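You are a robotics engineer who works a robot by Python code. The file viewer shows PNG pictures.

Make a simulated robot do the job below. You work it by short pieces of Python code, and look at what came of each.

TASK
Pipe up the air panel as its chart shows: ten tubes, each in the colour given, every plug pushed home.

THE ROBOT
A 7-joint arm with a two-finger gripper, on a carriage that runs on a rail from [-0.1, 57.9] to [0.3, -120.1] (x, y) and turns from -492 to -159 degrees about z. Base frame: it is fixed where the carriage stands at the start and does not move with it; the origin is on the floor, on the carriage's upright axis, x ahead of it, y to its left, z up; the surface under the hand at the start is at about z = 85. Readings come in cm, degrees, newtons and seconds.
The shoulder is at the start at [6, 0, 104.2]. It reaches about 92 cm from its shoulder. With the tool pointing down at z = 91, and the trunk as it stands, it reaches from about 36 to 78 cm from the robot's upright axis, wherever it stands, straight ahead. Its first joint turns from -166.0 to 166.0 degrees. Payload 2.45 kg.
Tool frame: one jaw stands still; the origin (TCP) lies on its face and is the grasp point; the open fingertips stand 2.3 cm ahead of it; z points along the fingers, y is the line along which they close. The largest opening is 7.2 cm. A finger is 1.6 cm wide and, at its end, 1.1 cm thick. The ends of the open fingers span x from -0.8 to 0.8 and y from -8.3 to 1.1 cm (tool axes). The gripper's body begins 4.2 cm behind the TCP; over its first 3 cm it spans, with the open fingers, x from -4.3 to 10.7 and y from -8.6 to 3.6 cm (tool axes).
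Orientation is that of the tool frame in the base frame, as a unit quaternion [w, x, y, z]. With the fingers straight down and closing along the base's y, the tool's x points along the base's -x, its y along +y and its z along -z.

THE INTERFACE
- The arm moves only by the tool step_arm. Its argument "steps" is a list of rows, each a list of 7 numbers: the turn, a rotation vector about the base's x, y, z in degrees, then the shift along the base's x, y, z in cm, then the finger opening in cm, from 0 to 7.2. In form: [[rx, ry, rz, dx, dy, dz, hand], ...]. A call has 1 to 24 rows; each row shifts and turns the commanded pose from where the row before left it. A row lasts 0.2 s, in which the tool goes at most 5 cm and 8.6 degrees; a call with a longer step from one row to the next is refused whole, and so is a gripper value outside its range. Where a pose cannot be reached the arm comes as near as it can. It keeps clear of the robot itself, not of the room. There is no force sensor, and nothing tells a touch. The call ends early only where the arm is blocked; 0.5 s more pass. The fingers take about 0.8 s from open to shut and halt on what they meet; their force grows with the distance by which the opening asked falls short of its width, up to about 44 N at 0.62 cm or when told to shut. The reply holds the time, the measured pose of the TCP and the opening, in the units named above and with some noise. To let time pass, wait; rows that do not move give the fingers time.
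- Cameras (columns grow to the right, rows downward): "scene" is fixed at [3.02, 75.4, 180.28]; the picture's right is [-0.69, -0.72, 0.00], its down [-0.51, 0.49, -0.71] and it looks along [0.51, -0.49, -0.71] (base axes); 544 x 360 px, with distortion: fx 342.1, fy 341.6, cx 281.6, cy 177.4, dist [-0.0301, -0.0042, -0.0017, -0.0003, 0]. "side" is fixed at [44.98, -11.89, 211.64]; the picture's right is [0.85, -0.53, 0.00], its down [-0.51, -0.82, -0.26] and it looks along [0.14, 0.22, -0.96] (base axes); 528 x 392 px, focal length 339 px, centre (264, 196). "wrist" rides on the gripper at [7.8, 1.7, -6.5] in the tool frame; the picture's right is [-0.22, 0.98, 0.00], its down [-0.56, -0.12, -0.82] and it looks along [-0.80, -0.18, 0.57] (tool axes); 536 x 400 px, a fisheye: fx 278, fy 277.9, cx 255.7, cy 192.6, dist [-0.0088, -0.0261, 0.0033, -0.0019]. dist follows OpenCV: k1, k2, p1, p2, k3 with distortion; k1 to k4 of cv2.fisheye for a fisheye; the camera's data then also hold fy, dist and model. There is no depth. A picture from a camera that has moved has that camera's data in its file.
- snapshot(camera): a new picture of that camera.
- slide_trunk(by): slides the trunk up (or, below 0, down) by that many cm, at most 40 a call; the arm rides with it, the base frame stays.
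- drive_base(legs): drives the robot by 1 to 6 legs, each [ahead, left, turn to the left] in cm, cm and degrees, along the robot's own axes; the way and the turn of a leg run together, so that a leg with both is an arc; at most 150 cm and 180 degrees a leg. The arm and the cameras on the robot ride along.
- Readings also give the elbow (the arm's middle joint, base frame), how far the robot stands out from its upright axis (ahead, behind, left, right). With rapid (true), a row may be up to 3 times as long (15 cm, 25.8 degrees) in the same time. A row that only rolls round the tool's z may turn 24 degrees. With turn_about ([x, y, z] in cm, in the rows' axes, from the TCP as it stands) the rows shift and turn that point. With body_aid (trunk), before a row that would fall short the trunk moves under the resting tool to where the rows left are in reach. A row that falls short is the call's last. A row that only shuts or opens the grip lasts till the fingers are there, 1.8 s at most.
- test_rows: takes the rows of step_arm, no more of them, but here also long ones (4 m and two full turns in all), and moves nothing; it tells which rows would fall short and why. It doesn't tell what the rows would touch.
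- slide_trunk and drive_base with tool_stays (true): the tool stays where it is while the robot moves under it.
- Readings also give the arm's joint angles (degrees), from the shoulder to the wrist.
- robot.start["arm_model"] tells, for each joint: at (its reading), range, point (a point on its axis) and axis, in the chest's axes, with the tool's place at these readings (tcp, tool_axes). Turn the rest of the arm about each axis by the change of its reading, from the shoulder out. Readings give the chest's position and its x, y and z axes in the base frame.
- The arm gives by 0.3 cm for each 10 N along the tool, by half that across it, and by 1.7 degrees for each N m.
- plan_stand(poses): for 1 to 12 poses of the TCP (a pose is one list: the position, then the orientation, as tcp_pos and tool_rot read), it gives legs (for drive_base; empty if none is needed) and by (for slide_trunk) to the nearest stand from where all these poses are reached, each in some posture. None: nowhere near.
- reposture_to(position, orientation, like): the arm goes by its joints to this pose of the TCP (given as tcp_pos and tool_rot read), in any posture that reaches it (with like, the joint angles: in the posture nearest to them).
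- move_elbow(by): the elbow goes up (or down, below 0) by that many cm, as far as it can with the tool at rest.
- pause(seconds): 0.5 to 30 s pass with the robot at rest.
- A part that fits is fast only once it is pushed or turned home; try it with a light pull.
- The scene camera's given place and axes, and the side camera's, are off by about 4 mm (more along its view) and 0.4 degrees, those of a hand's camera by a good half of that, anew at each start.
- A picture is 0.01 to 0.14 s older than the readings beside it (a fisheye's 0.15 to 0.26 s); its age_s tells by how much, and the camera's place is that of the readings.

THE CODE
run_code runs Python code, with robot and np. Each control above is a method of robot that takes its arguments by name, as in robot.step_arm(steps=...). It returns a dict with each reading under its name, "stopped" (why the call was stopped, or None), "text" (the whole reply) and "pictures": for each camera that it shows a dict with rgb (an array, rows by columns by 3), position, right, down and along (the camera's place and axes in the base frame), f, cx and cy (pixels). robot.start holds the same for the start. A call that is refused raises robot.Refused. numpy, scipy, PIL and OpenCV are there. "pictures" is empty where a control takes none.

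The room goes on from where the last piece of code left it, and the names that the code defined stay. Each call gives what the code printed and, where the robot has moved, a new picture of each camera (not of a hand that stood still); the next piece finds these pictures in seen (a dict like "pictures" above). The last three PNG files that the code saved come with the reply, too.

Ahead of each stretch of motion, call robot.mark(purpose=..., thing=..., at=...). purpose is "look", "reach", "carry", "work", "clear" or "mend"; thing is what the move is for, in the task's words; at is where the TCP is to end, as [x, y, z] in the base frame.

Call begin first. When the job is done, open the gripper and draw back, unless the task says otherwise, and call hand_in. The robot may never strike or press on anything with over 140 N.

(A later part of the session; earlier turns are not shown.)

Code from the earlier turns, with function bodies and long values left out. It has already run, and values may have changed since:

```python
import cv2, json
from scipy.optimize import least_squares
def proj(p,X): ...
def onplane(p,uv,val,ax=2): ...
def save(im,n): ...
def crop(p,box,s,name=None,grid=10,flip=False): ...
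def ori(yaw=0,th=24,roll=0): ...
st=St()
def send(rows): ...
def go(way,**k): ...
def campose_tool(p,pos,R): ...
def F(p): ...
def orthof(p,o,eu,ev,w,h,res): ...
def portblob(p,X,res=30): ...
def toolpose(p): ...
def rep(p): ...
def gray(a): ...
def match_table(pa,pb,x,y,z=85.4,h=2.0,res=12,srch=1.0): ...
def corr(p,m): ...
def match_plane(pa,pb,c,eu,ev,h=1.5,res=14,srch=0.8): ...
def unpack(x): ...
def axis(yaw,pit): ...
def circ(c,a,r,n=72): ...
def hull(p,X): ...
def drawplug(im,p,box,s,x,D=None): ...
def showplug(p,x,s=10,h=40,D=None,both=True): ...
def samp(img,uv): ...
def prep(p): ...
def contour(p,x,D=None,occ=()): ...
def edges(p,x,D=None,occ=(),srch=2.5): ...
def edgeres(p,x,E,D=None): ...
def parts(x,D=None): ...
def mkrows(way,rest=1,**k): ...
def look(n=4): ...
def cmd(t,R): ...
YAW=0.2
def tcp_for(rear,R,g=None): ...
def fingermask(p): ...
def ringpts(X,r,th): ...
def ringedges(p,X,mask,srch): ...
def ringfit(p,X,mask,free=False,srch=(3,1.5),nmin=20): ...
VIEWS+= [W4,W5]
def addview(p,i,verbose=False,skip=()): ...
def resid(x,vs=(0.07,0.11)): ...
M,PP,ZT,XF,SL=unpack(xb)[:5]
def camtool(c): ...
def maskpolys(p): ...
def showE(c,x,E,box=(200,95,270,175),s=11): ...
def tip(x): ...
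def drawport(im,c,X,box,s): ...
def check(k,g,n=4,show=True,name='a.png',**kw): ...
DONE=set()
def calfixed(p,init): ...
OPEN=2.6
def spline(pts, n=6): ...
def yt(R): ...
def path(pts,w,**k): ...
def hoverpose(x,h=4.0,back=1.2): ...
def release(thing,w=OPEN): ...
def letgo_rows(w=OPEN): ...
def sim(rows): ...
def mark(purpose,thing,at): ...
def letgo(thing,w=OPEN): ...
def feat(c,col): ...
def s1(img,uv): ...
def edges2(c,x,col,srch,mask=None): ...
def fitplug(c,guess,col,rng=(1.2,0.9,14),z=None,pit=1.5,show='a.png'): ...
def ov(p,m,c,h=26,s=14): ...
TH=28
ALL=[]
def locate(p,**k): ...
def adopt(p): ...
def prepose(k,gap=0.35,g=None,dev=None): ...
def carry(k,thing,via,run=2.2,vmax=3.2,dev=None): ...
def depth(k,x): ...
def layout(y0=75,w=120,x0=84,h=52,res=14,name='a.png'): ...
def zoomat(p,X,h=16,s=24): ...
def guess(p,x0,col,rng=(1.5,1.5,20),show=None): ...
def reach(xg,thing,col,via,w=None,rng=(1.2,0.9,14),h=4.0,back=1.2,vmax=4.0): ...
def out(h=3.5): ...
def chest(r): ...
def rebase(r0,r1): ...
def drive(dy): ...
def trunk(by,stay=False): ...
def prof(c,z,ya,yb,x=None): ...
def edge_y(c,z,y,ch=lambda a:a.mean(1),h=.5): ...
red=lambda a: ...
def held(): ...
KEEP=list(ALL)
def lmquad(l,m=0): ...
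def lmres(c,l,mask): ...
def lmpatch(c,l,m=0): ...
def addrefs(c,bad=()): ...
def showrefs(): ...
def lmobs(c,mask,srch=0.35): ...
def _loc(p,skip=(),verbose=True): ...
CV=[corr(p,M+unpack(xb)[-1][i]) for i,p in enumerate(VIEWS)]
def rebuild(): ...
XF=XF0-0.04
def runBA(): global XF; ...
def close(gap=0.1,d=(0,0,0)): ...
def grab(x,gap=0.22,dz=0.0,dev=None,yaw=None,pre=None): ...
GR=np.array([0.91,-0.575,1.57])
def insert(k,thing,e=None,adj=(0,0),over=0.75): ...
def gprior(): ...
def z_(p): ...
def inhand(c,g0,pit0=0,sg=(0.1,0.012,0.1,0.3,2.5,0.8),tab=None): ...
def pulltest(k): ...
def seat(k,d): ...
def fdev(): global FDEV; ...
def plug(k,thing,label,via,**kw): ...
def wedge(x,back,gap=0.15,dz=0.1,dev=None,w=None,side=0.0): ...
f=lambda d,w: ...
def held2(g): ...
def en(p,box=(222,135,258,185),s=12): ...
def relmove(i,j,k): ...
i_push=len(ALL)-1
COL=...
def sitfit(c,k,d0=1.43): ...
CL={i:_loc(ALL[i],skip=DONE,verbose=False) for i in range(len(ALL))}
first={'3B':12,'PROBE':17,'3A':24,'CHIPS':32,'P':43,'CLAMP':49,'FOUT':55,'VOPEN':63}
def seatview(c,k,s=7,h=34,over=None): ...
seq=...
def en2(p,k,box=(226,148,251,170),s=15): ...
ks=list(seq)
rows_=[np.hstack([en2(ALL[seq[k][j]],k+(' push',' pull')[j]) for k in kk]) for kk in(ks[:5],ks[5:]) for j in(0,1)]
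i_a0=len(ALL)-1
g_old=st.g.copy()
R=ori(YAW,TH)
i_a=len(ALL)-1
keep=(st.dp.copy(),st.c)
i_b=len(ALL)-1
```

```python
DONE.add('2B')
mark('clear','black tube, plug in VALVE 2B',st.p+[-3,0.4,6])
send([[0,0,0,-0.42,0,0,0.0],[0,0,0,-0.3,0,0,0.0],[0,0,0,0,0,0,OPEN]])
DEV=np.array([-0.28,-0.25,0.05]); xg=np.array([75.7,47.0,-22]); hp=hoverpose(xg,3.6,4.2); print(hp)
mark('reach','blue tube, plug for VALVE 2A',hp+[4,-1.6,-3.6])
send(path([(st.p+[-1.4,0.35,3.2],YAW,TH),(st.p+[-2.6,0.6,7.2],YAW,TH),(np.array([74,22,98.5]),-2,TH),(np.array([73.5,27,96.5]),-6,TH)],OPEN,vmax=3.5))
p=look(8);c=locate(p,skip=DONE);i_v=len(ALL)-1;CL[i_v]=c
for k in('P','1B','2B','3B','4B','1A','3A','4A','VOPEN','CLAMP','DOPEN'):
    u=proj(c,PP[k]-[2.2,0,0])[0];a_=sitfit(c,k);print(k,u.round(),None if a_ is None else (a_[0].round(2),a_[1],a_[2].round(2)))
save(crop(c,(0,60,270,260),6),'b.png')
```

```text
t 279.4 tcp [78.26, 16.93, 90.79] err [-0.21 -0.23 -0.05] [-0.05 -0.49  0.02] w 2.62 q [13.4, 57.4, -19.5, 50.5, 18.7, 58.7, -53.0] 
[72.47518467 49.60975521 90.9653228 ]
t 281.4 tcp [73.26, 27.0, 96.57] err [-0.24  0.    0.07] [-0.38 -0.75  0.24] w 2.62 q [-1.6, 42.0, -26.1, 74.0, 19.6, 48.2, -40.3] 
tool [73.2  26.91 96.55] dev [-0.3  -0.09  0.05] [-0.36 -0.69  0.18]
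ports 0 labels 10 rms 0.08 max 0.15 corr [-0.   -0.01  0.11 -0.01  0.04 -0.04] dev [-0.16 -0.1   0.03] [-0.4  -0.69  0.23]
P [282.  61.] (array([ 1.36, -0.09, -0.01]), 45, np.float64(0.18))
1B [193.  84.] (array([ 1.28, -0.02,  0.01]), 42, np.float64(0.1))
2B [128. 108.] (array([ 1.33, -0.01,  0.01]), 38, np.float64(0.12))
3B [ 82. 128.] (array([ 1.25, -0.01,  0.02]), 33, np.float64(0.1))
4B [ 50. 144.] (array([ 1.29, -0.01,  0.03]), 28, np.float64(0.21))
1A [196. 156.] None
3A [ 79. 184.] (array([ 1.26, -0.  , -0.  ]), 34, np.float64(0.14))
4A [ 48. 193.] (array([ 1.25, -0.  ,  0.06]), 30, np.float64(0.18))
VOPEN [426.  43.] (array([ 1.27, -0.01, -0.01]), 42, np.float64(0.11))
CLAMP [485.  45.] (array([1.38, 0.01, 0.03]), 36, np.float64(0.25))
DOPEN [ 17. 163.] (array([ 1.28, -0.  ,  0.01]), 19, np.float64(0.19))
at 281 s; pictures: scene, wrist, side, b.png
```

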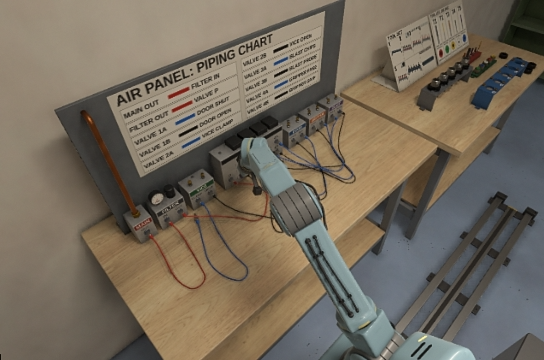

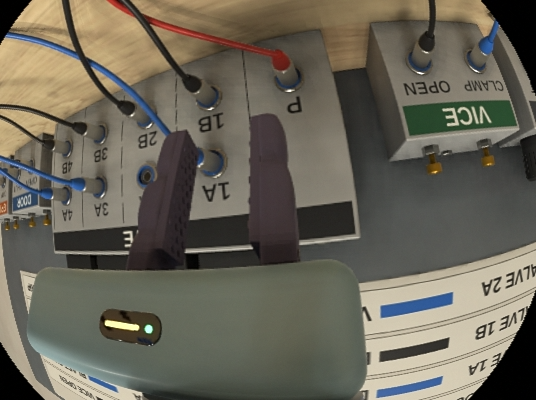

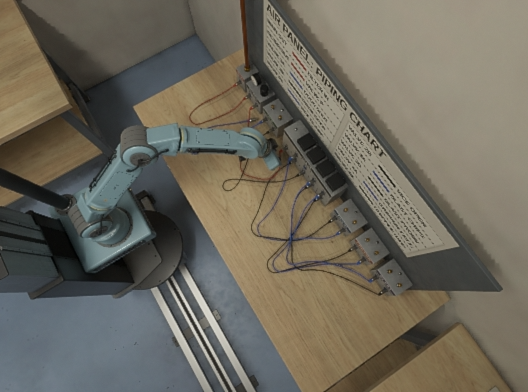

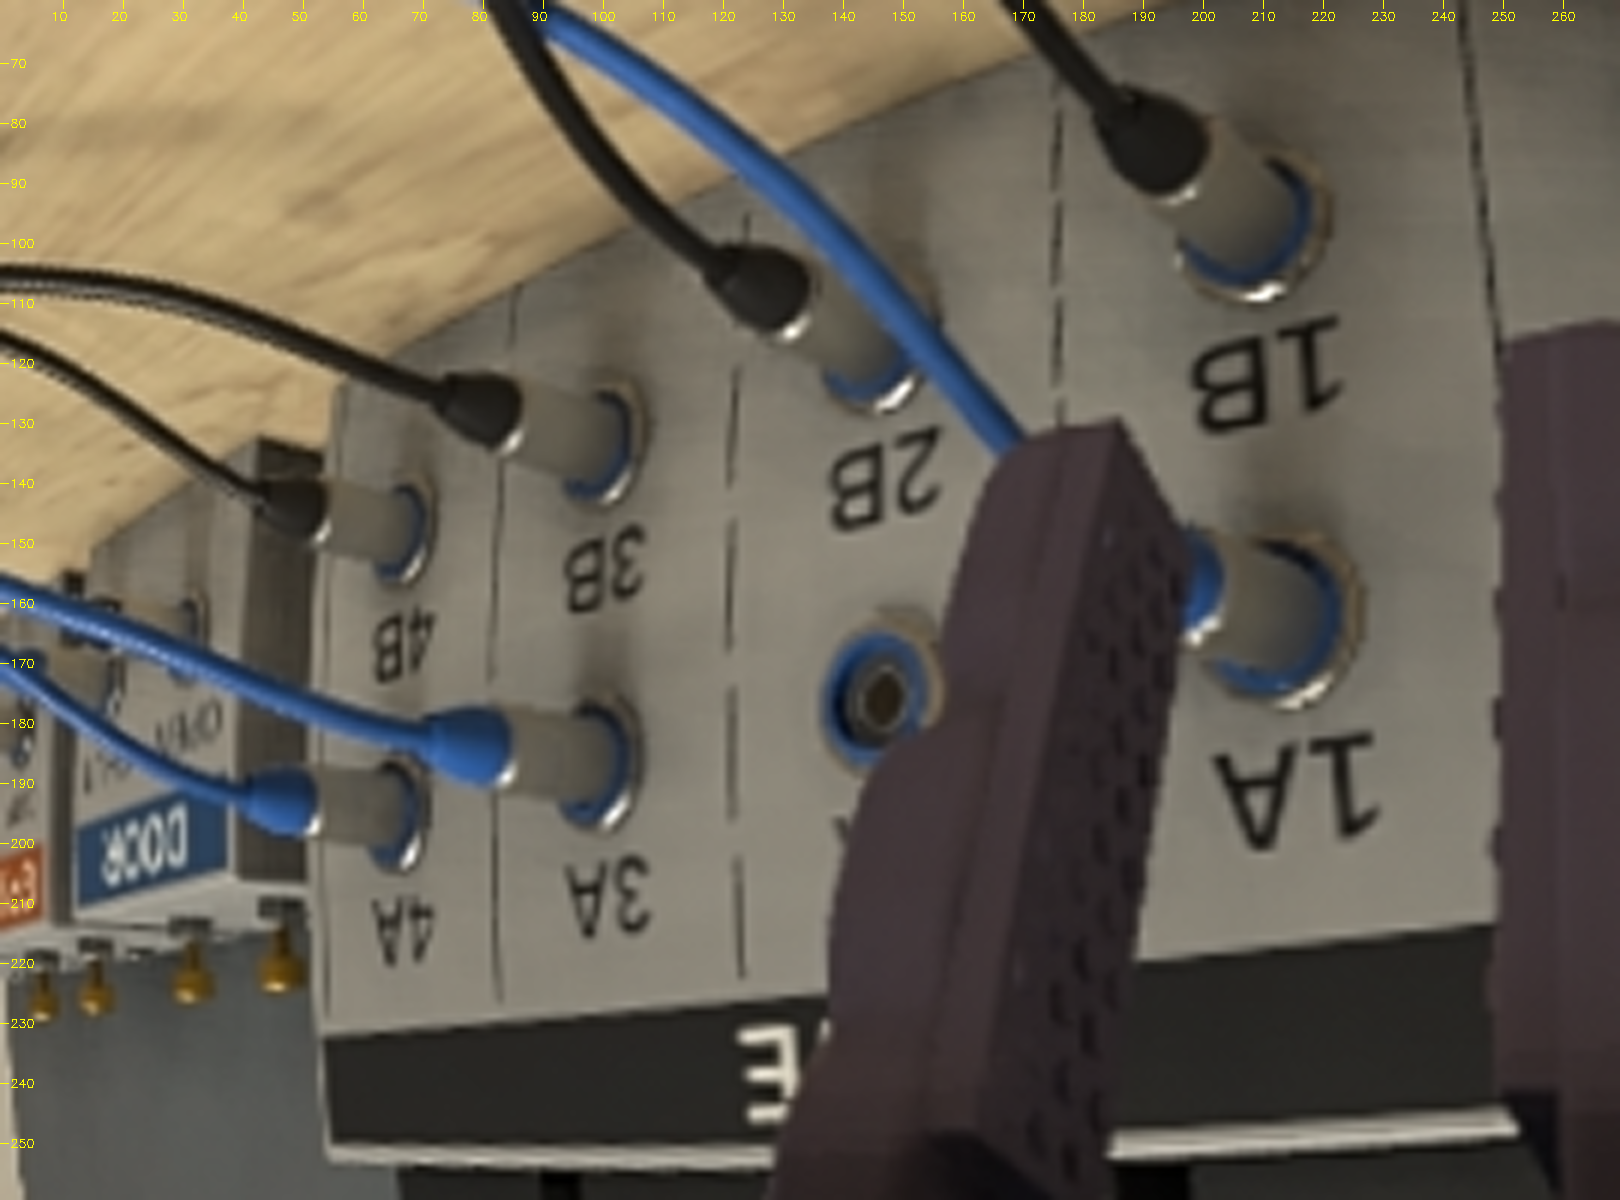

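```python
rows=path([(np.array([72,40,96.5]),-14,TH),(hp+[-0.6,-0.8,4.2],-21,TH),(hp,-22,TH)],2.3,vmax=3.5)
t=robot.test_rows(steps=rows)['text'];print(t)
if 'every row is in reach' in t:
    send(rows);p=look(6);c=locate(p,skip=DONE);x=fitplug(c,xg,'blue',rng=(0.8,0.6,6));save(crop(c,(100,0,380,230),5),'b.png')
```

```text
every row is in reach
t 283.7 tcp [72.32, 49.36, 91.0] err [-0.16 -0.25  0.03] [-0.2  -0.37  0.11] w 2.31 q [-35.2, 49.0, -43.9, 80.1, 17.2, 42.9, 2.0] 
tool [72.19 49.29 91.08] dev [-0.28 -0.32  0.12] [-0.3  -0.47 -0.04]
ports 0 labels 6 rms 0.09 max 0.19 corr [-0.02 -0.12 -0.04  0.02  0.01 -0.01] dev [-0.3  -0.28  0.  ] [-0.3  -0.45 -0.03]
plug [ 75.58  47.03  85.52 -21.47  -3.03] score 14.7 n 101 rms 0.43
at 284 s; pictures: scene, wrist, side, a.png, b.png
```

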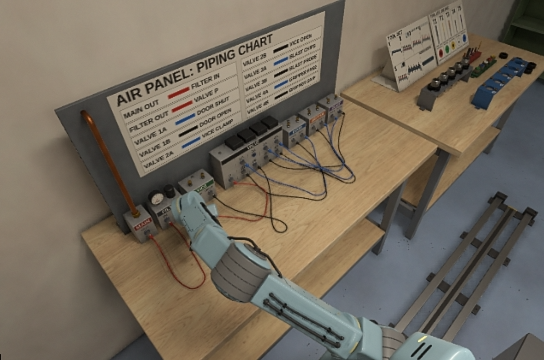

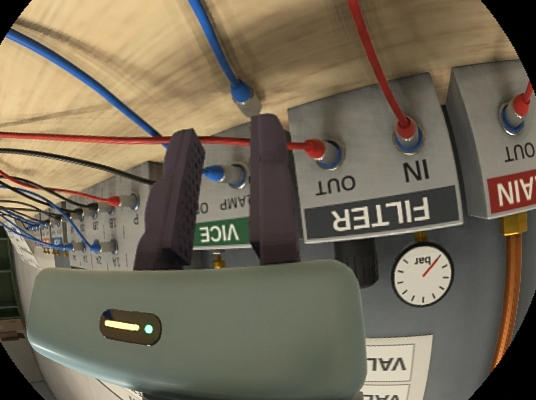

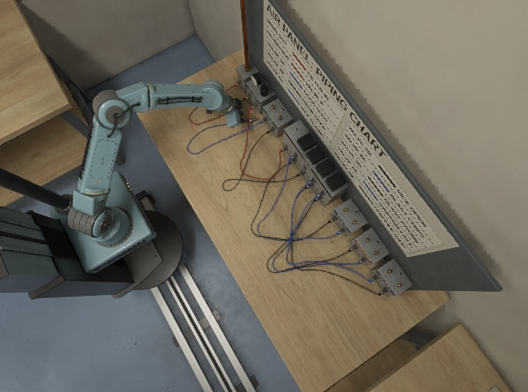

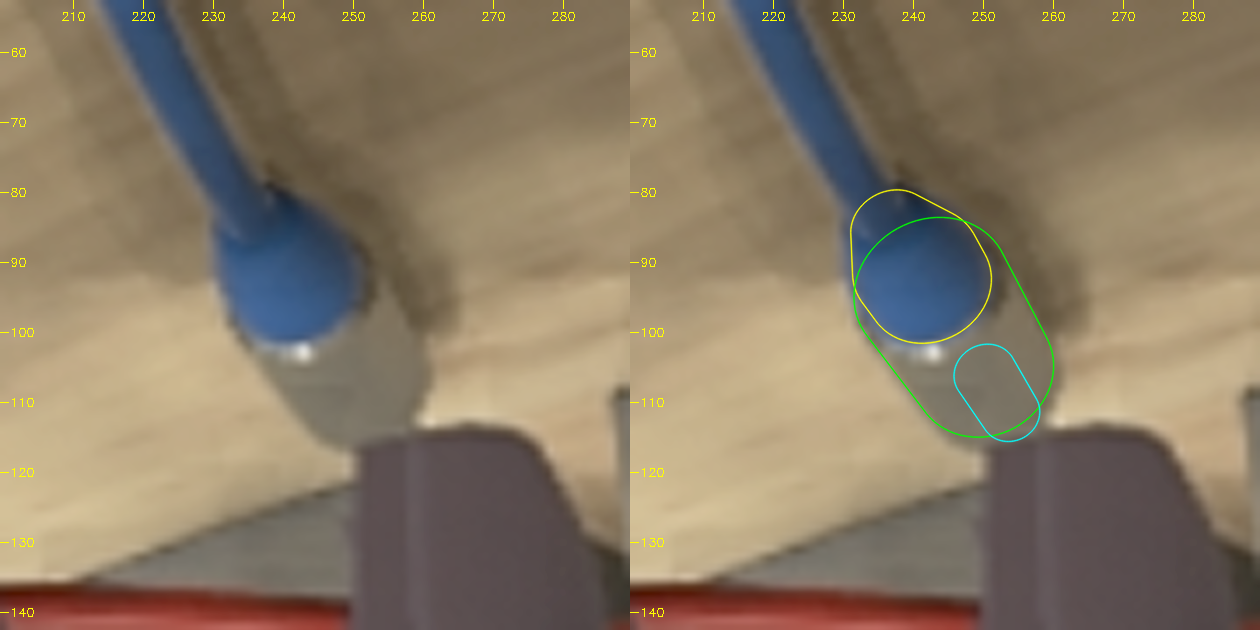

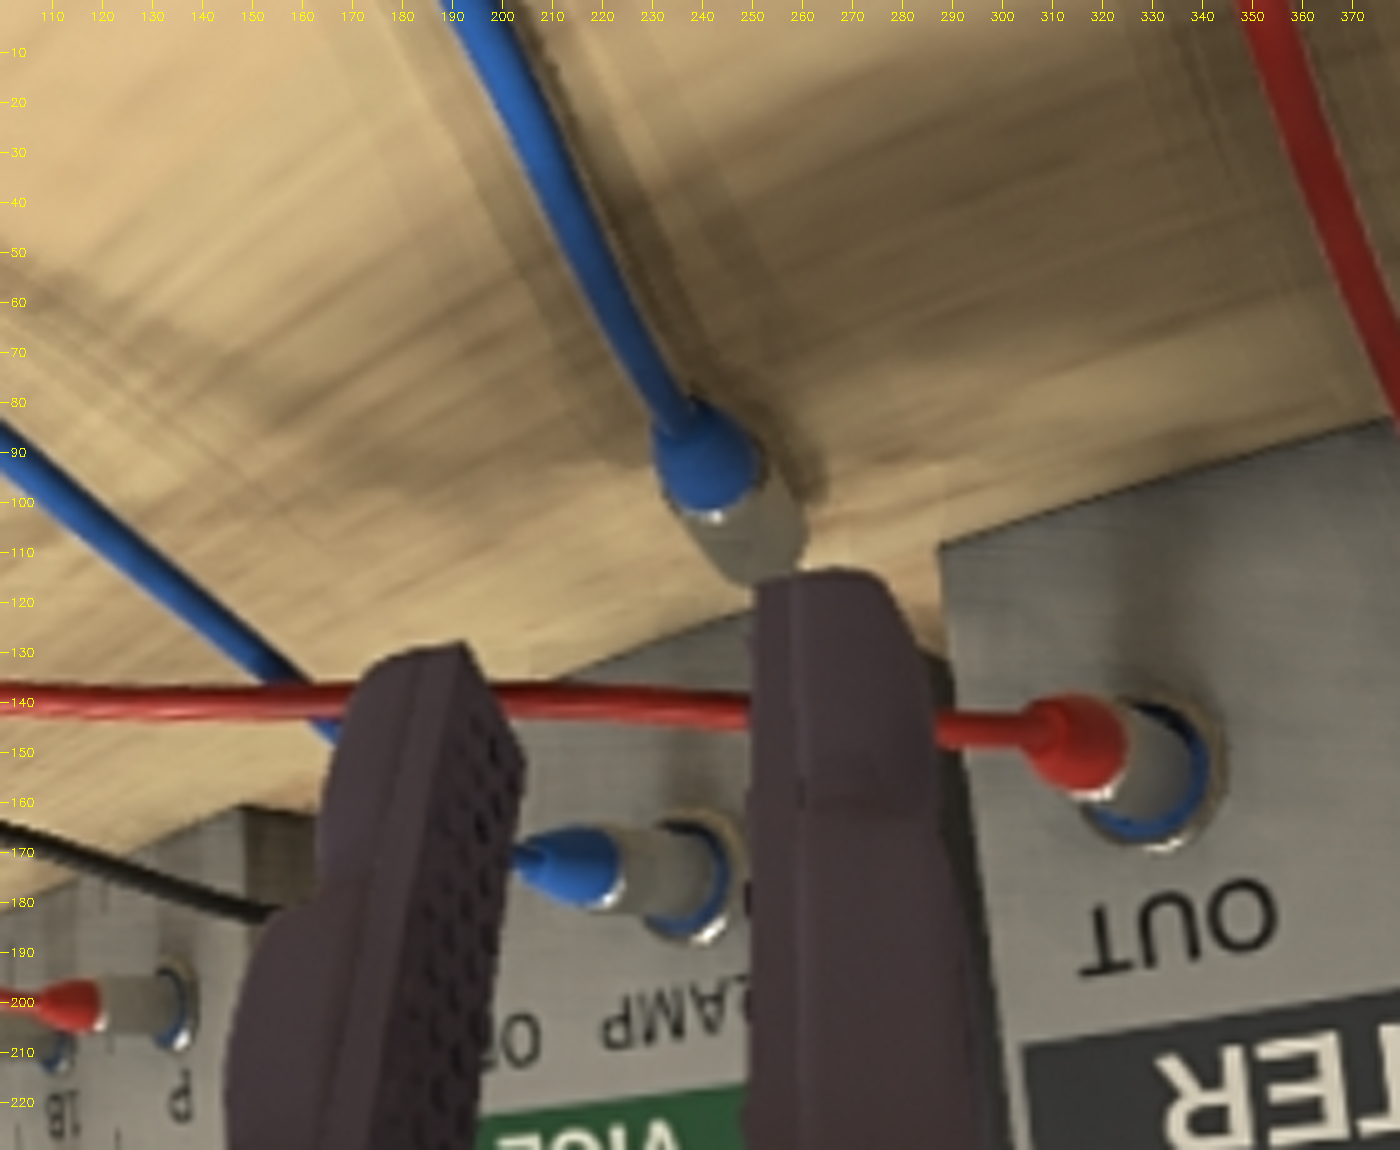

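```python
yw=-21.5;a=axis(yw,0);R=ori(yw,TH);L=R@np.array([0,1.,0])
x=np.r_[np.array([75.5,47.06,85.6])-0.2*a,yw,0]
rows=wedge(x,3.9,gap=0.3,dz=0.05,dev=np.array([-0.3,-0.25,0.1]));print(np.round(rows,2))
send(rows+[[0,0,0,0,0,0,st.w]]);p=look(5);c=locate(p,skip=DONE);x2=fitplug(c,(75.5,47.06,yw),'blue',rng=(.5,.4,4));t_,R_=camtool(c);d=x2[:3]-t_;print('plug rel: along',(d@a).round(2),'lat',(d@L).round(2),'z',d[2].round(2))
```

```text
[[-0.   -0.    0.12 -0.07  0.02 -0.58  2.3 ]
 [-0.   -0.    0.26 -0.13  0.03 -1.29  2.3 ]
 [ 0.    0.    0.12  0.05  0.02 -1.29  2.3 ]
 [ 0.    0.    0.    0.07  0.   -0.45  2.3 ]
 [ 0.    0.    0.    0.73 -0.29  0.    2.3 ]
 [ 0.    0.    0.    1.09 -0.43  0.    2.3 ]
 [ 0.    0.    0.    1.09 -0.43  0.    2.3 ]
 [ 0.    0.    0.    0.73 -0.29  0.    2.3 ]]
t 285.8 tcp [75.84, 48.15, 87.43] err [-0.19 -0.1   0.06] [-0.3  -0.47 -0.06] w 2.31 q [-29.7, 54.9, -40.7, 72.7, 18.3, 43.0, 1.3] 
tool [75.71 47.99 87.51] dev [-0.32 -0.26  0.14] [-0.32 -0.31 -0.03]
ports 0 labels 3 rms 0.12 max 0.25 corr [ 0.01 -0.09 -0.02  0.01  0.   -0.01] dev [-0.3  -0.22  0.06] [-0.32 -0.3  -0.03]
plug [ 75.7   46.97  85.57 -16.25   3.6 ] score 13.6 n 114 rms 0.59
plug rel: along 0.37 lat -1.0 z -1.86
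at 286 s; pictures: scene, wrist, side, a.png
```

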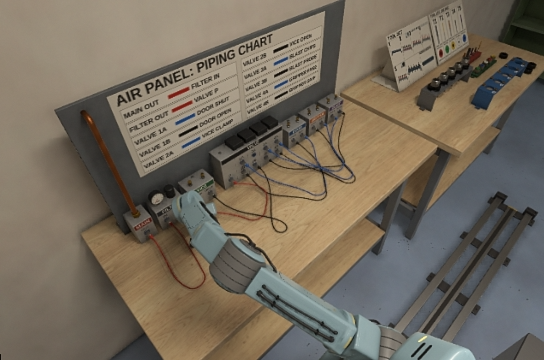

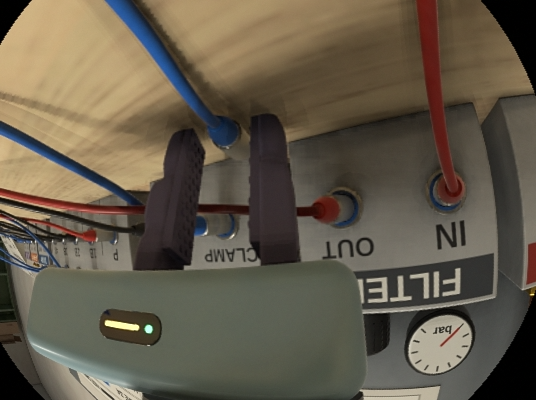

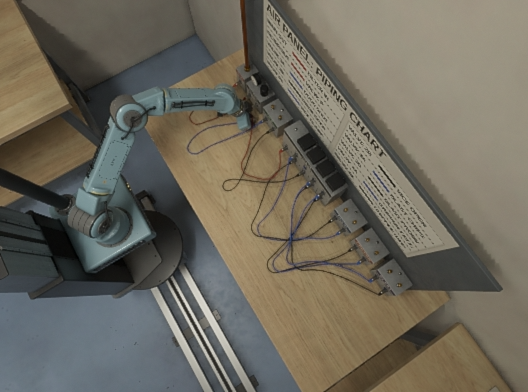

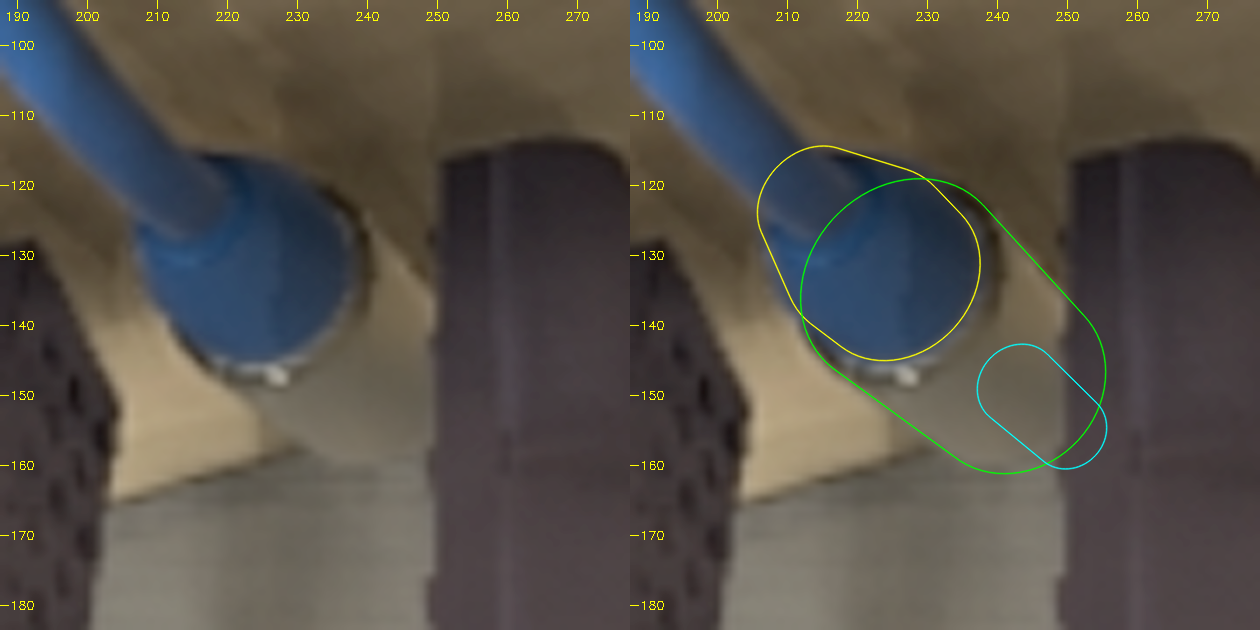

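```python
send([f(0.12*a-0.25*L+[0,0,-0.03],2.3),[0,0,0,0,0,0,0.0]]);G3=GR+R.T@(0.25*a);v=held2(G3)
ok=1.05<st.r['width']<1.22 and np.abs(v[:3]-G3).max()<0.25 and abs(v[4])<4;print(ok,G3)
if ok:
    FDEV=np.array([-0.25,-0.3,-0.08])
    via=[(st.p-4.5*a+[0,0,0.6],yw,TH),(st.p-8*a+[0,0,4.5],yw,TH),(np.array([63,47,100.]),-14,TH),(np.array([62,30,103.]),-4,TH),(np.array([69,18,100.]),YAW,TH)]
    pe=prepose('2A');rows=path(via+[(pe-[2.2,0,0],YAW,TH)],0.0,vmax=3.4,rest=0);print(len(rows))
    t=robot.test_rows(steps=rows[:23]+[[0,0,0,5,0,0,0]])['text'];print(t)
    if 'every row is in reach' in t:
        x=carry('2A','blue tube, plug into VALVE 2A',via,vmax=3.4)
        layout(y0=70,w=75,res=19,h=44,name='b.png')
```

```text
t 286.6 tcp [75.77, 47.88, 87.5] err [-0.28 -0.09  0.16] [-0.19 -0.49 -0.03] w 1.11 q [-29.4, 54.8, -40.5, 72.8, 18.4, 42.8, 1.0] 
tool [75.63 47.75 87.46] dev [-0.41 -0.22  0.12] [-0.27 -0.4   0.  ]
ports 0 labels 3 rms 0.08 max 0.13 corr [-0.   -0.06  0.03  0.01 -0.01 -0.01] dev [-0.35 -0.22  0.07] [-0.27 -0.38  0.  ]
grip [ 0.77 -0.58  1.62  0.3   1.76  0.86] plug [ 75.57  47.17  85.61 -21.19   2.21]
True [ 0.6892631  -0.575       1.68736789]
19
every row is in reach
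t 291.6 tcp [76.65, 17.05, 95.77] err [-0.23 -0.07 -0.04] [ 0.  -0.6 -0.2] w 1.11 q [11.6, 52.9, -24.5, 52.5, 20.3, 63.5, -55.6] 
tool [76.48 16.98 95.88] dev [-0.4  -0.13  0.07] [-0.11 -0.6  -0.22]
ports 0 labels 5 rms 0.07 max 0.15 corr [-0.08 -0.07 -0.    0.03 -0.03  0.04] dev [-0.39 -0.18 -0.  ] [-0.07 -0.58 -0.24]
grip [ 0.69 -0.57  1.67  0.29  2.75  0.7 ] plug [76.67 16.36 94.01  0.25  3.33] tip-port [-0.4   0.11  0.21]
at 292 s; pictures: scene, wrist, side, a.png, b.png
```

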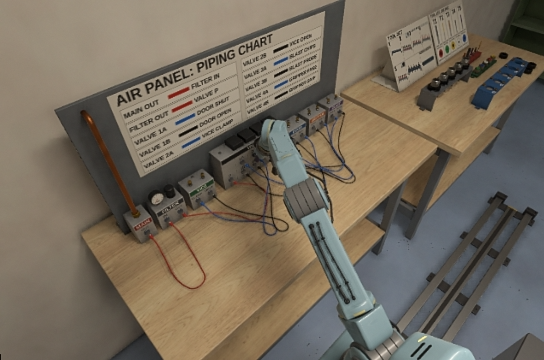

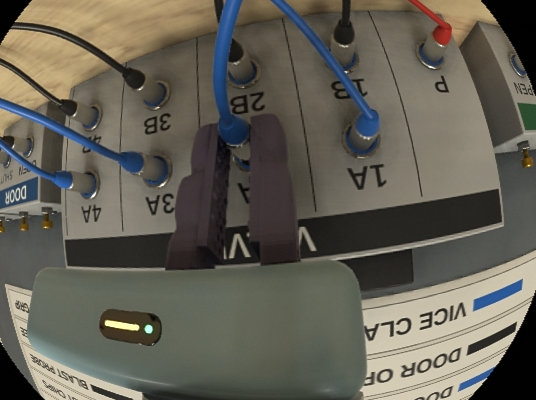

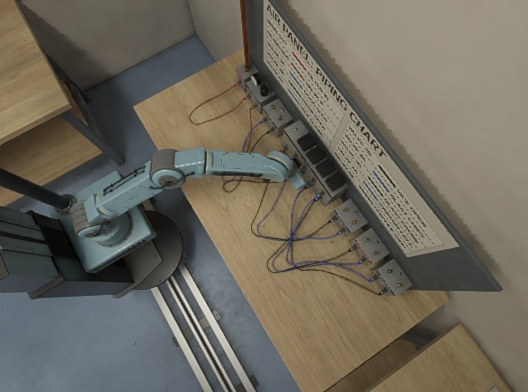

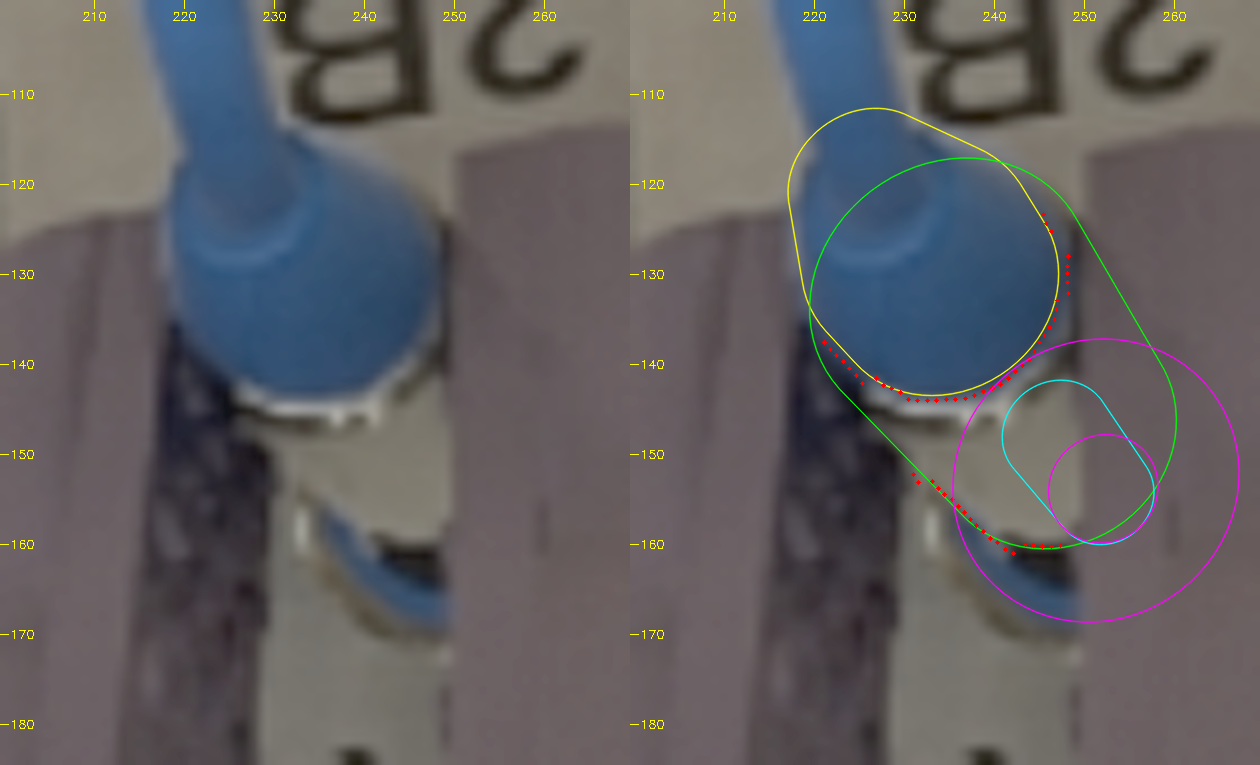

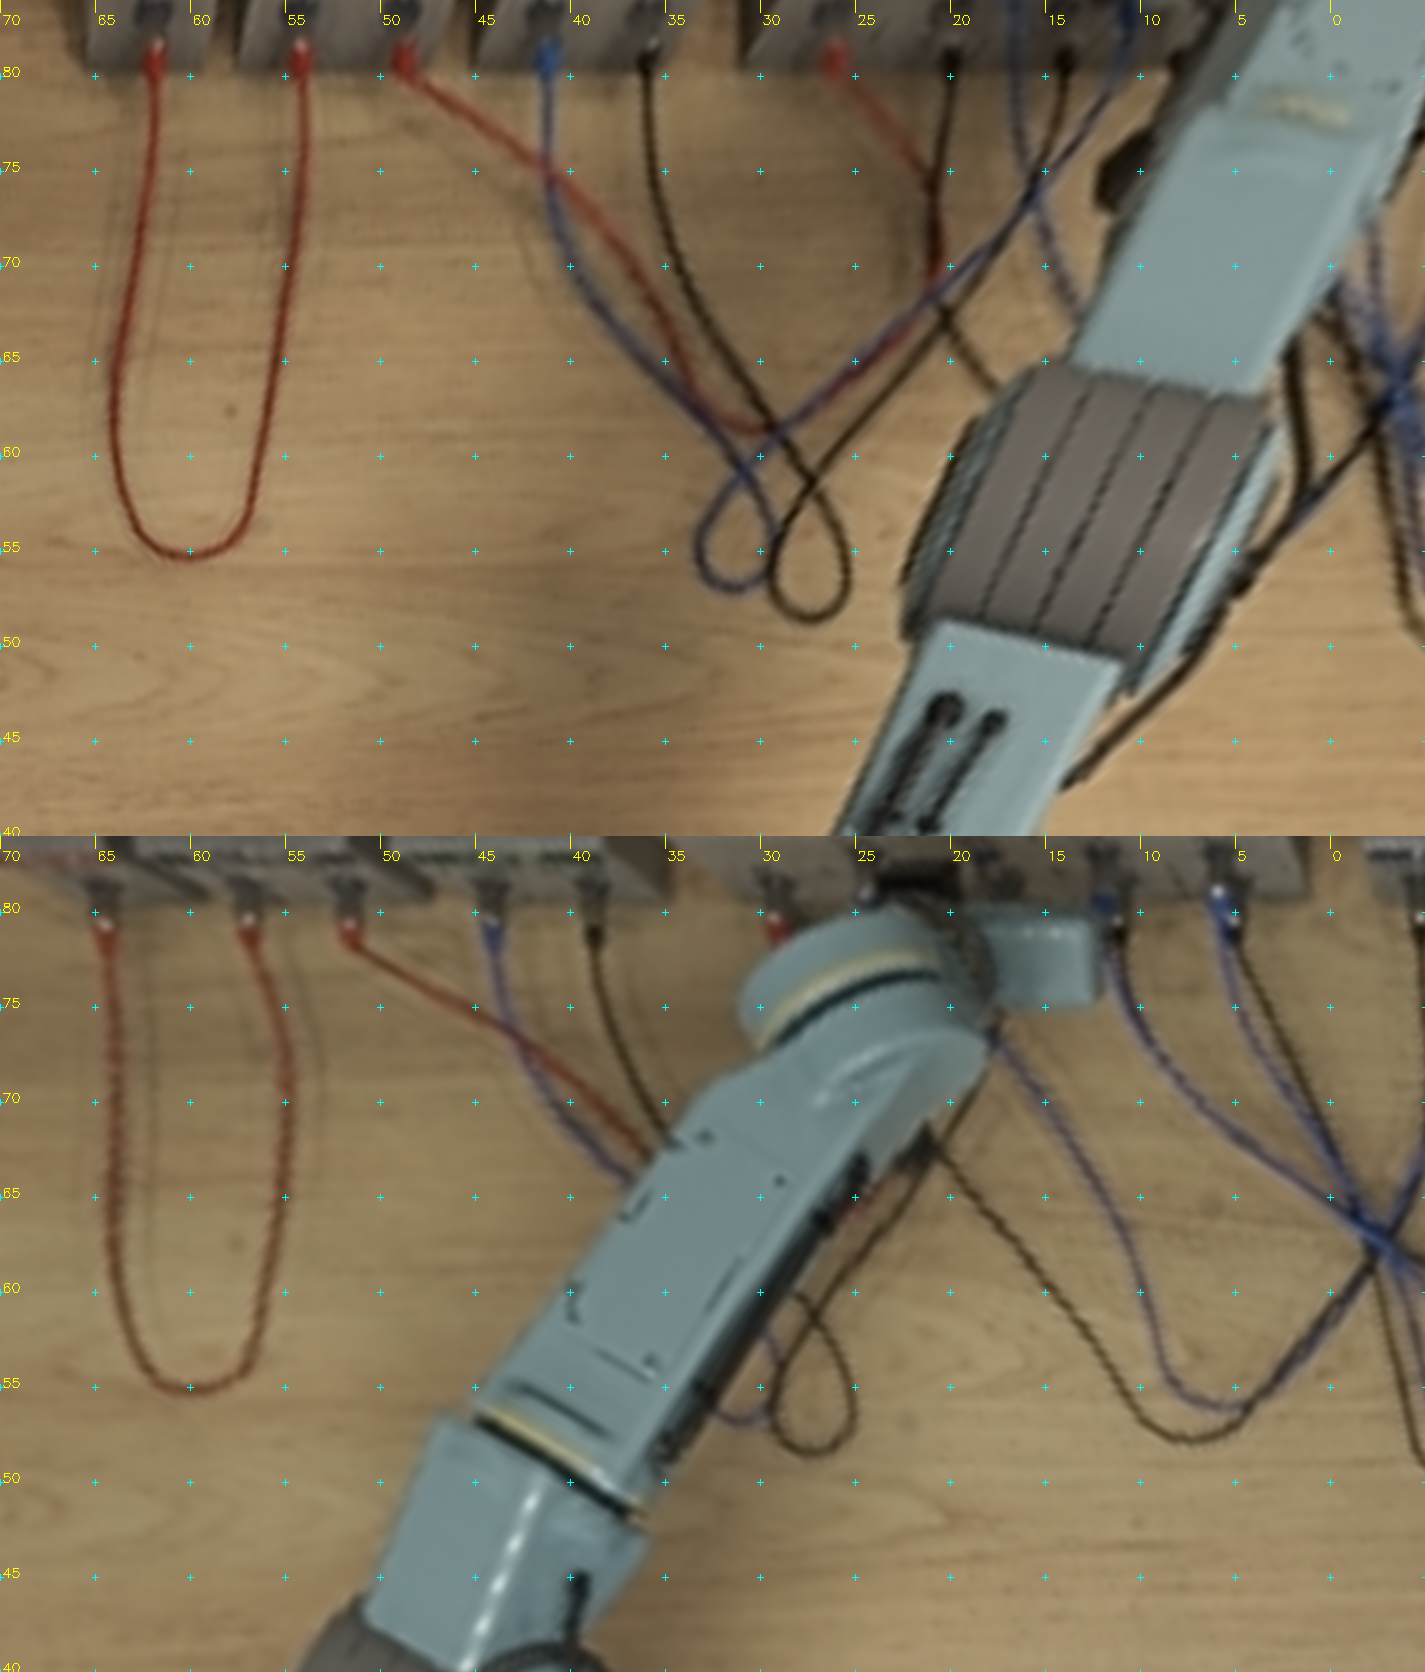

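```python
def pulltest(k,ex=0.22):
    i0=len(ALL)-1;b=float(st.free-st.dp[0]+ex)
    send([[0,0,0,-b*.6,0,0,0.0],[0,0,0,-b*.4,0,0,0.0],[0]*7])
    p,c,v,x=check(k,gprior(),n=5,pit0=st.g[4]);st.x=x;keep=(st.dp.copy(),st.c);d=relmove(i0,len(ALL)-1,k);st.dp,st.c=keep
    ok=d[0][0]>-0.06;print('HOLDS' if ok else 'CAME BACK',d)
    if ok:DONE.add(k)
    return ok
st.g[:3]=[0.71,-0.575,1.65];st.g[4]=1.3
insert('2A','blue tube, push plug home in VALVE 2A',e=(-0.4,0.11,0.16))
```

```text
t 292.4 tcp [77.99, 16.83, 95.79] err [-0.24 -0.18  0.14] [-0.03 -0.49 -0.09] w 1.11 q [12.3, 55.8, -24.9, 46.4, 19.0, 66.8, -54.5] 
tool [77.79 16.74 95.7 ] dev [-0.43 -0.27  0.05] [ 0.01 -0.39 -0.16]
ports 0 labels 7 rms 0.17 max 0.52 corr [ 0.03 -0.04 -0.26 -0.01 -0.05 -0.07] dev [-0.65 -0.18  0.05] [-0.07 -0.38 -0.2 ]
grip [ 0.71 -0.57  1.65  0.27  2.49  0.73] plug [77.74 16.25 93.91  0.27  2.87] tip-port [0.67 0.01 0.09]
t 293.3 tcp [78.51, 16.83, 95.74] err [-0.99 -0.18  0.09] [ 0.47  0.46 -0.2 ] w 1.11 q [13.0, 58.4, -25.4, 40.7, 17.1, 71.3, -53.4] 
tool [78.37 16.66 95.75] dev [-1.13 -0.35  0.1 ] [ 0.38  0.46 -0.28]
ports 0 labels 7 rms 0.2 max 0.61 corr [ 0.1  -0.02 -0.01 -0.01  0.03 -0.11] dev [-1.09 -0.22  0.1 ] [ 0.28  0.46 -0.24]
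grip [ 0.75 -0.58  1.6   0.29  1.21  0.63] plug [78.48 16.22 93.98  0.24  0.75] tip-port [ 1.42 -0.02  0.04]
t 294.0 tcp [78.39, 16.81, 95.71] err [-0.19 -0.2   0.06] [-0.11 -0.96 -0.23] w 1.11 q [12.5, 56.7, -24.8, 44.5, 18.7, 67.3, -53.8] 
tool [78.42 16.75 95.69] dev [-0.16 -0.25  0.04] [-0.02 -0.79 -0.18]
ports 0 labels 7 rms 0.18 max 0.45 corr [ 0.01 -0.02 -0.09  0.01 -0.01 -0.02] dev [-0.22 -0.21  0.04] [-0.04 -0.77 -0.19]
grip [ 0.77 -0.58  1.57  0.38  1.02  0.54] plug [78.44 16.22 93.94  0.39  1.79] tip-port [ 1.37 -0.01  0.06]
HOLDS (array([-0.002, -0.002, -0.04 ]), 76, 113)
at 294 s; pictures: scene, wrist, side, a.png
```

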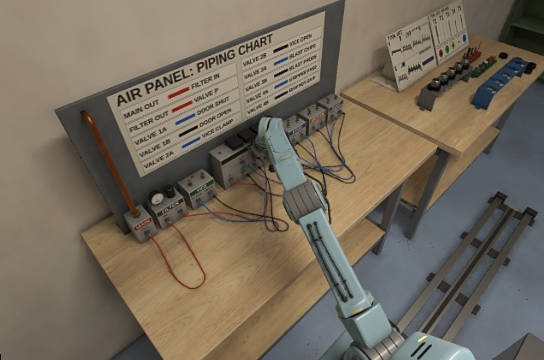

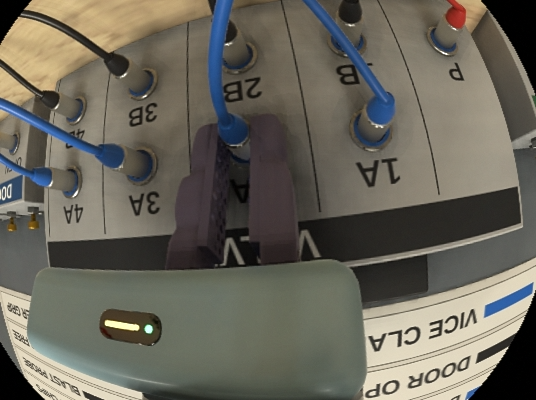

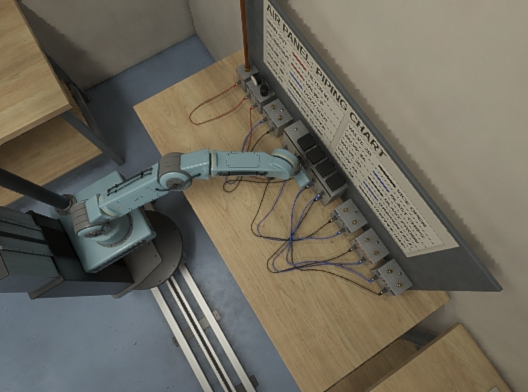

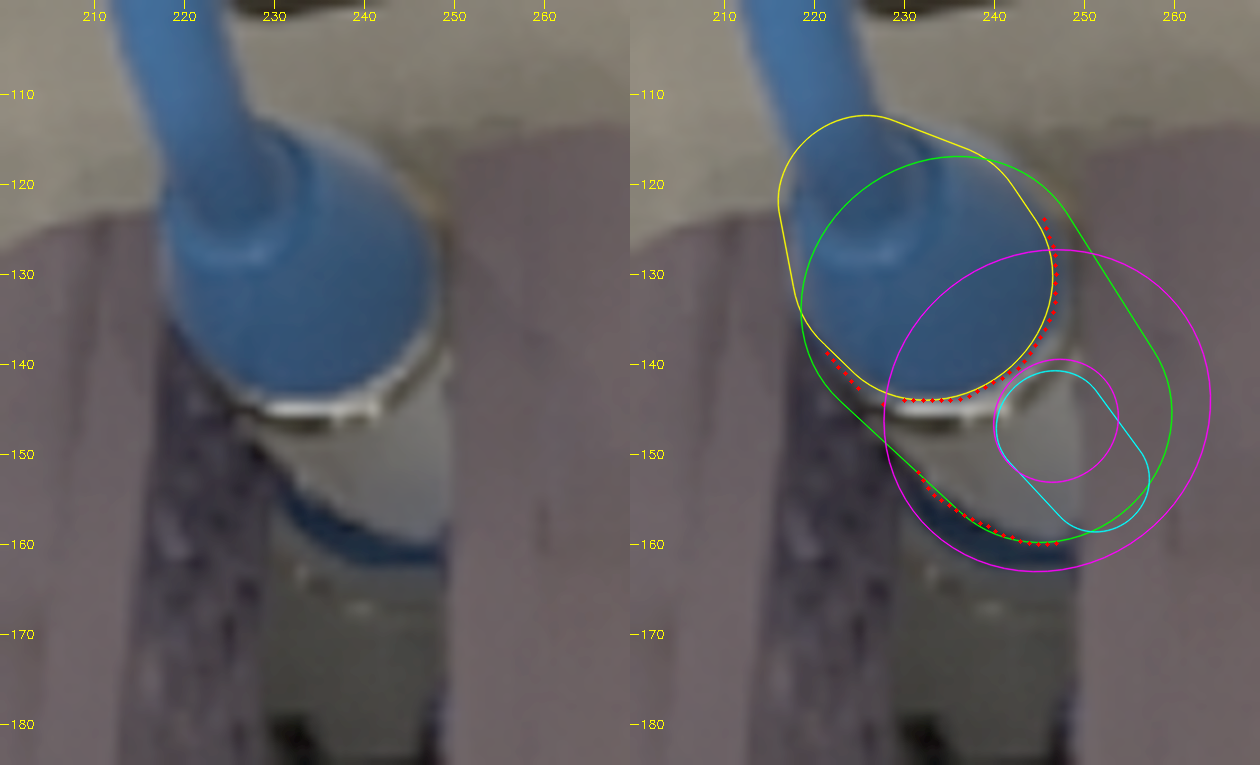

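```python
FACES=[(59.6,65.5,93.3),(47.6,57.5,93.3),(35.2,45,93.3),(1.5,31,99),(-12.5,-2.4,93.3),(-25,-14.9,93.3),(-37.5,-27.5,93.3)]
def relmove2(p1,p2,k):
    c1=_loc(p1,skip=list(DONE)+[k],verbose=False);c2=_loc(p2,skip=list(DONE)+[k],verbose=False)
    g1,g2=[cv2.cvtColor(np.clip(q['rgb'],0,255).astype(np.uint8),cv2.COLOR_RGB2GRAY) for q in(c1,c2)]
    m=(fingermask(c1)==0).astype(np.uint8);m=cv2.erode(m,np.ones((15,15)))
    P=cv2.goodFeaturesToTrack(g1,600,0.005,4,mask=m)[:,0]
    X=onplane(c1,P,XF+SL*PP[k][1],ax=0);ok=np.zeros(len(P),bool)
    for y0,y1,z1 in FACES:ok|=(X[:,1]>y0)&(X[:,1]<y1)&(X[:,2]>85.5)&(X[:,2]<z1)
    for kk in PP: ok&=~((np.abs(X[:,1]-PP[kk][1])<1.8)&(np.abs(X[:,2]-PP[kk][2])<1.2))
    P,X=P[ok],X[ok];Q0=proj(c2,X).astype(np.float32)
    Q,s,_=cv2.calcOpticalFlowPyrLK(g1,g2,P.astype(np.float32),Q0.copy(),winSize=(11,11),maxLevel=0,flags=cv2.OPTFLOW_USE_INITIAL_FLOW);s=s[:,0]>0
    r=least_squares(lambda v:np.r_[(proj(corr(p2,M+v),X[s])-Q[s]).ravel()/0.2,v/0.5],np.zeros(6),loss='cauchy');c3=corr(p2,M+r.x)
    t=lambda c:camtool(c)[0]+camtool(c)[1]@GR
    e=np.linalg.norm(proj(c3,X[s])-Q[s],axis=1);return (t(c3)-t(c1)).round(3),int((e<0.4).sum()),int(s.sum())
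keep=(st.dp.copy(),st.c)
print([(i,ALL[i]['position'].round(1).tolist()) for i in range(8)])
print(len(VIEWS),[(i,v['position'].round(1).tolist()) for i,v in enumerate(VIEWS)])
for k,(i,j) in seq.items():print(k,relmove2(ALL[i],ALL[j],k.strip('*')))
print('FREE',relmove2(ALL[4],ALL[5],'FREE'))
st.dp,st.c=keep
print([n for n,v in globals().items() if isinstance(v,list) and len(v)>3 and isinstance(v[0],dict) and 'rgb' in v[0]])
```

```text
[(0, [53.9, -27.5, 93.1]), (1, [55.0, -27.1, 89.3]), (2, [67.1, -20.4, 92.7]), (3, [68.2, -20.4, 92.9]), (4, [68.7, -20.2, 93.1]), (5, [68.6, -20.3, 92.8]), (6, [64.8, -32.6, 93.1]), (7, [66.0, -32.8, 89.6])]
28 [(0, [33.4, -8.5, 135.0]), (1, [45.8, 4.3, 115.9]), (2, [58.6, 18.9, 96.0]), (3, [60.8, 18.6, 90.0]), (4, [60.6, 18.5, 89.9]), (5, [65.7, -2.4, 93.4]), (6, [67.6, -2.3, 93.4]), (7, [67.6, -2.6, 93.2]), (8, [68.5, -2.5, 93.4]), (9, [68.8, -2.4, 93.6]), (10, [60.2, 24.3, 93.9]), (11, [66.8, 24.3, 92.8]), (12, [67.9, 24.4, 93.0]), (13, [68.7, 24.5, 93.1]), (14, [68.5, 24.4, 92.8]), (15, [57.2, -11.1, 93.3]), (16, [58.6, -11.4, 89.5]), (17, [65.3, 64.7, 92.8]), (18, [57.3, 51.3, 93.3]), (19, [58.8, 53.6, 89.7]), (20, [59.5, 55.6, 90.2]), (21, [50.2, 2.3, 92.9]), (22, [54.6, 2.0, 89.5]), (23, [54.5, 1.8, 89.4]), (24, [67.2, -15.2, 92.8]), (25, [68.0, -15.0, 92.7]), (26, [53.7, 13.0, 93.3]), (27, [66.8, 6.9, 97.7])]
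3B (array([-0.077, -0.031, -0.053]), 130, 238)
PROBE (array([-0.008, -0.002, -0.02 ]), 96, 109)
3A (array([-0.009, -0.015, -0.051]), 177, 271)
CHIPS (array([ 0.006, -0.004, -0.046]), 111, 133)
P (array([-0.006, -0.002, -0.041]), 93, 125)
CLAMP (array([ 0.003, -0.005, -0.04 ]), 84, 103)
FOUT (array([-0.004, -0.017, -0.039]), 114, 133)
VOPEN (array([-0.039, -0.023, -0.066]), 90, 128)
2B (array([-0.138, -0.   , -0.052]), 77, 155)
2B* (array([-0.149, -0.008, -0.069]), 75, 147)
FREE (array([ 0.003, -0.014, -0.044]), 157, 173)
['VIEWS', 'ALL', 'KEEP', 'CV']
at 294 s; pictures: none, as the robot has not moved
```

```python
keep=(st.dp.copy(),st.c)
print([(i,v['position'].round(1).tolist()) for i,v in enumerate(KEEP)]);print(len(CV))
print('1B',relmove2(VIEWS[13],VIEWS[14],'1B'))
for i in range(len(ALL)):
    if i not in CL:CL[i]=_loc(ALL[i],skip=DONE,verbose=False)
st.dp,st.c=keep
first.update({'2B':i_v,'2A':999})
for k in PP:
    o=[]
    for i,c in CL.items():
        if i<first.get(k,0) or ALL[i].get('nlm',0)<3:continue
        d=PP[k]-c['position'];r=np.linalg.norm(d);ang=np.degrees(np.arccos(d[0]/r))
        if r>27 or ang<30:continue
        u=proj(c,PP[k]-[2.2,0,0])[0]
        if not(12<u[0]<522 and 10<u[1]<262) or fingermask(c)[int(u[1]),int(u[0])]:continue
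        a_=sitfit(c,k)
        if a_ and a_[2]<0.4:o.append((i,a_[0][0],d[1]))
    Lf=[a_[1] for a_ in o if a_[2]<-3];Rt=[a_[1] for a_ in o if a_[2]>3];Tp=[a_[1] for a_ in o if abs(a_[2])<=3]
    print(k,COL[k],*[f'{n} {np.median(v):.2f} ({len(v)})' if v else f'{n} -' for n,v in(('from left',Lf),('from right',Rt),('above',Tp))])
```

```text
[(0, [66.5, 65.0, 92.7]), (1, [67.7, 64.8, 92.9]), (2, [68.4, 64.9, 93.0]), (3, [68.6, 64.9, 92.8]), (4, [57.3, 51.3, 93.3]), (5, [58.8, 53.6, 89.7]), (6, [59.5, 55.6, 90.2]), (7, [59.3, 49.3, 89.4]), (8, [66.8, 57.6, 92.8]), (9, [67.8, 57.4, 92.8]), (10, [68.6, 57.5, 93.0]), (11, [68.6, 57.4, 92.8])]
21
1B (array([ 0.009, -0.031, -0.049]), 64, 90)
MAIN red from left - from right 1.33 (4) above -
FIN red from left - from right 1.46 (5) above -
FOUT red from left - from right 1.44 (5) above -
CLAMP blue from left 1.34 (5) from right 1.38 (1) above -
VOPEN black from left 1.25 (1) from right 1.27 (1) above -
P red from left 1.25 (11) from right 1.44 (10) above 1.36 (1)
1B black from left 1.31 (10) from right 1.34 (11) above -
2B black from left 1.33 (1) from right - above 1.36 (4)
3B black from left 1.25 (11) from right - above 1.31 (4)
4B black from left 1.29 (18) from right - above -
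1A blue from left 1.20 (5) from right 1.45 (8) above -
2A blue from left - from right - above -
3A blue from left 1.31 (7) from right - above -
4A blue from left 1.34 (14) from right - above -
DOPEN black from left 1.29 (8) from right - above -
DSHUT blue from left - from right 1.38 (4) above -
GRIP black from left - from right 1.36 (7) above -
FREE blue from left - from right 1.44 (6) above -
CHIPS blue from left - from right - above -
PROBE black from left 1.23 (4) from right - above -
at 294 s; pictures: none, as the robot has not moved
```

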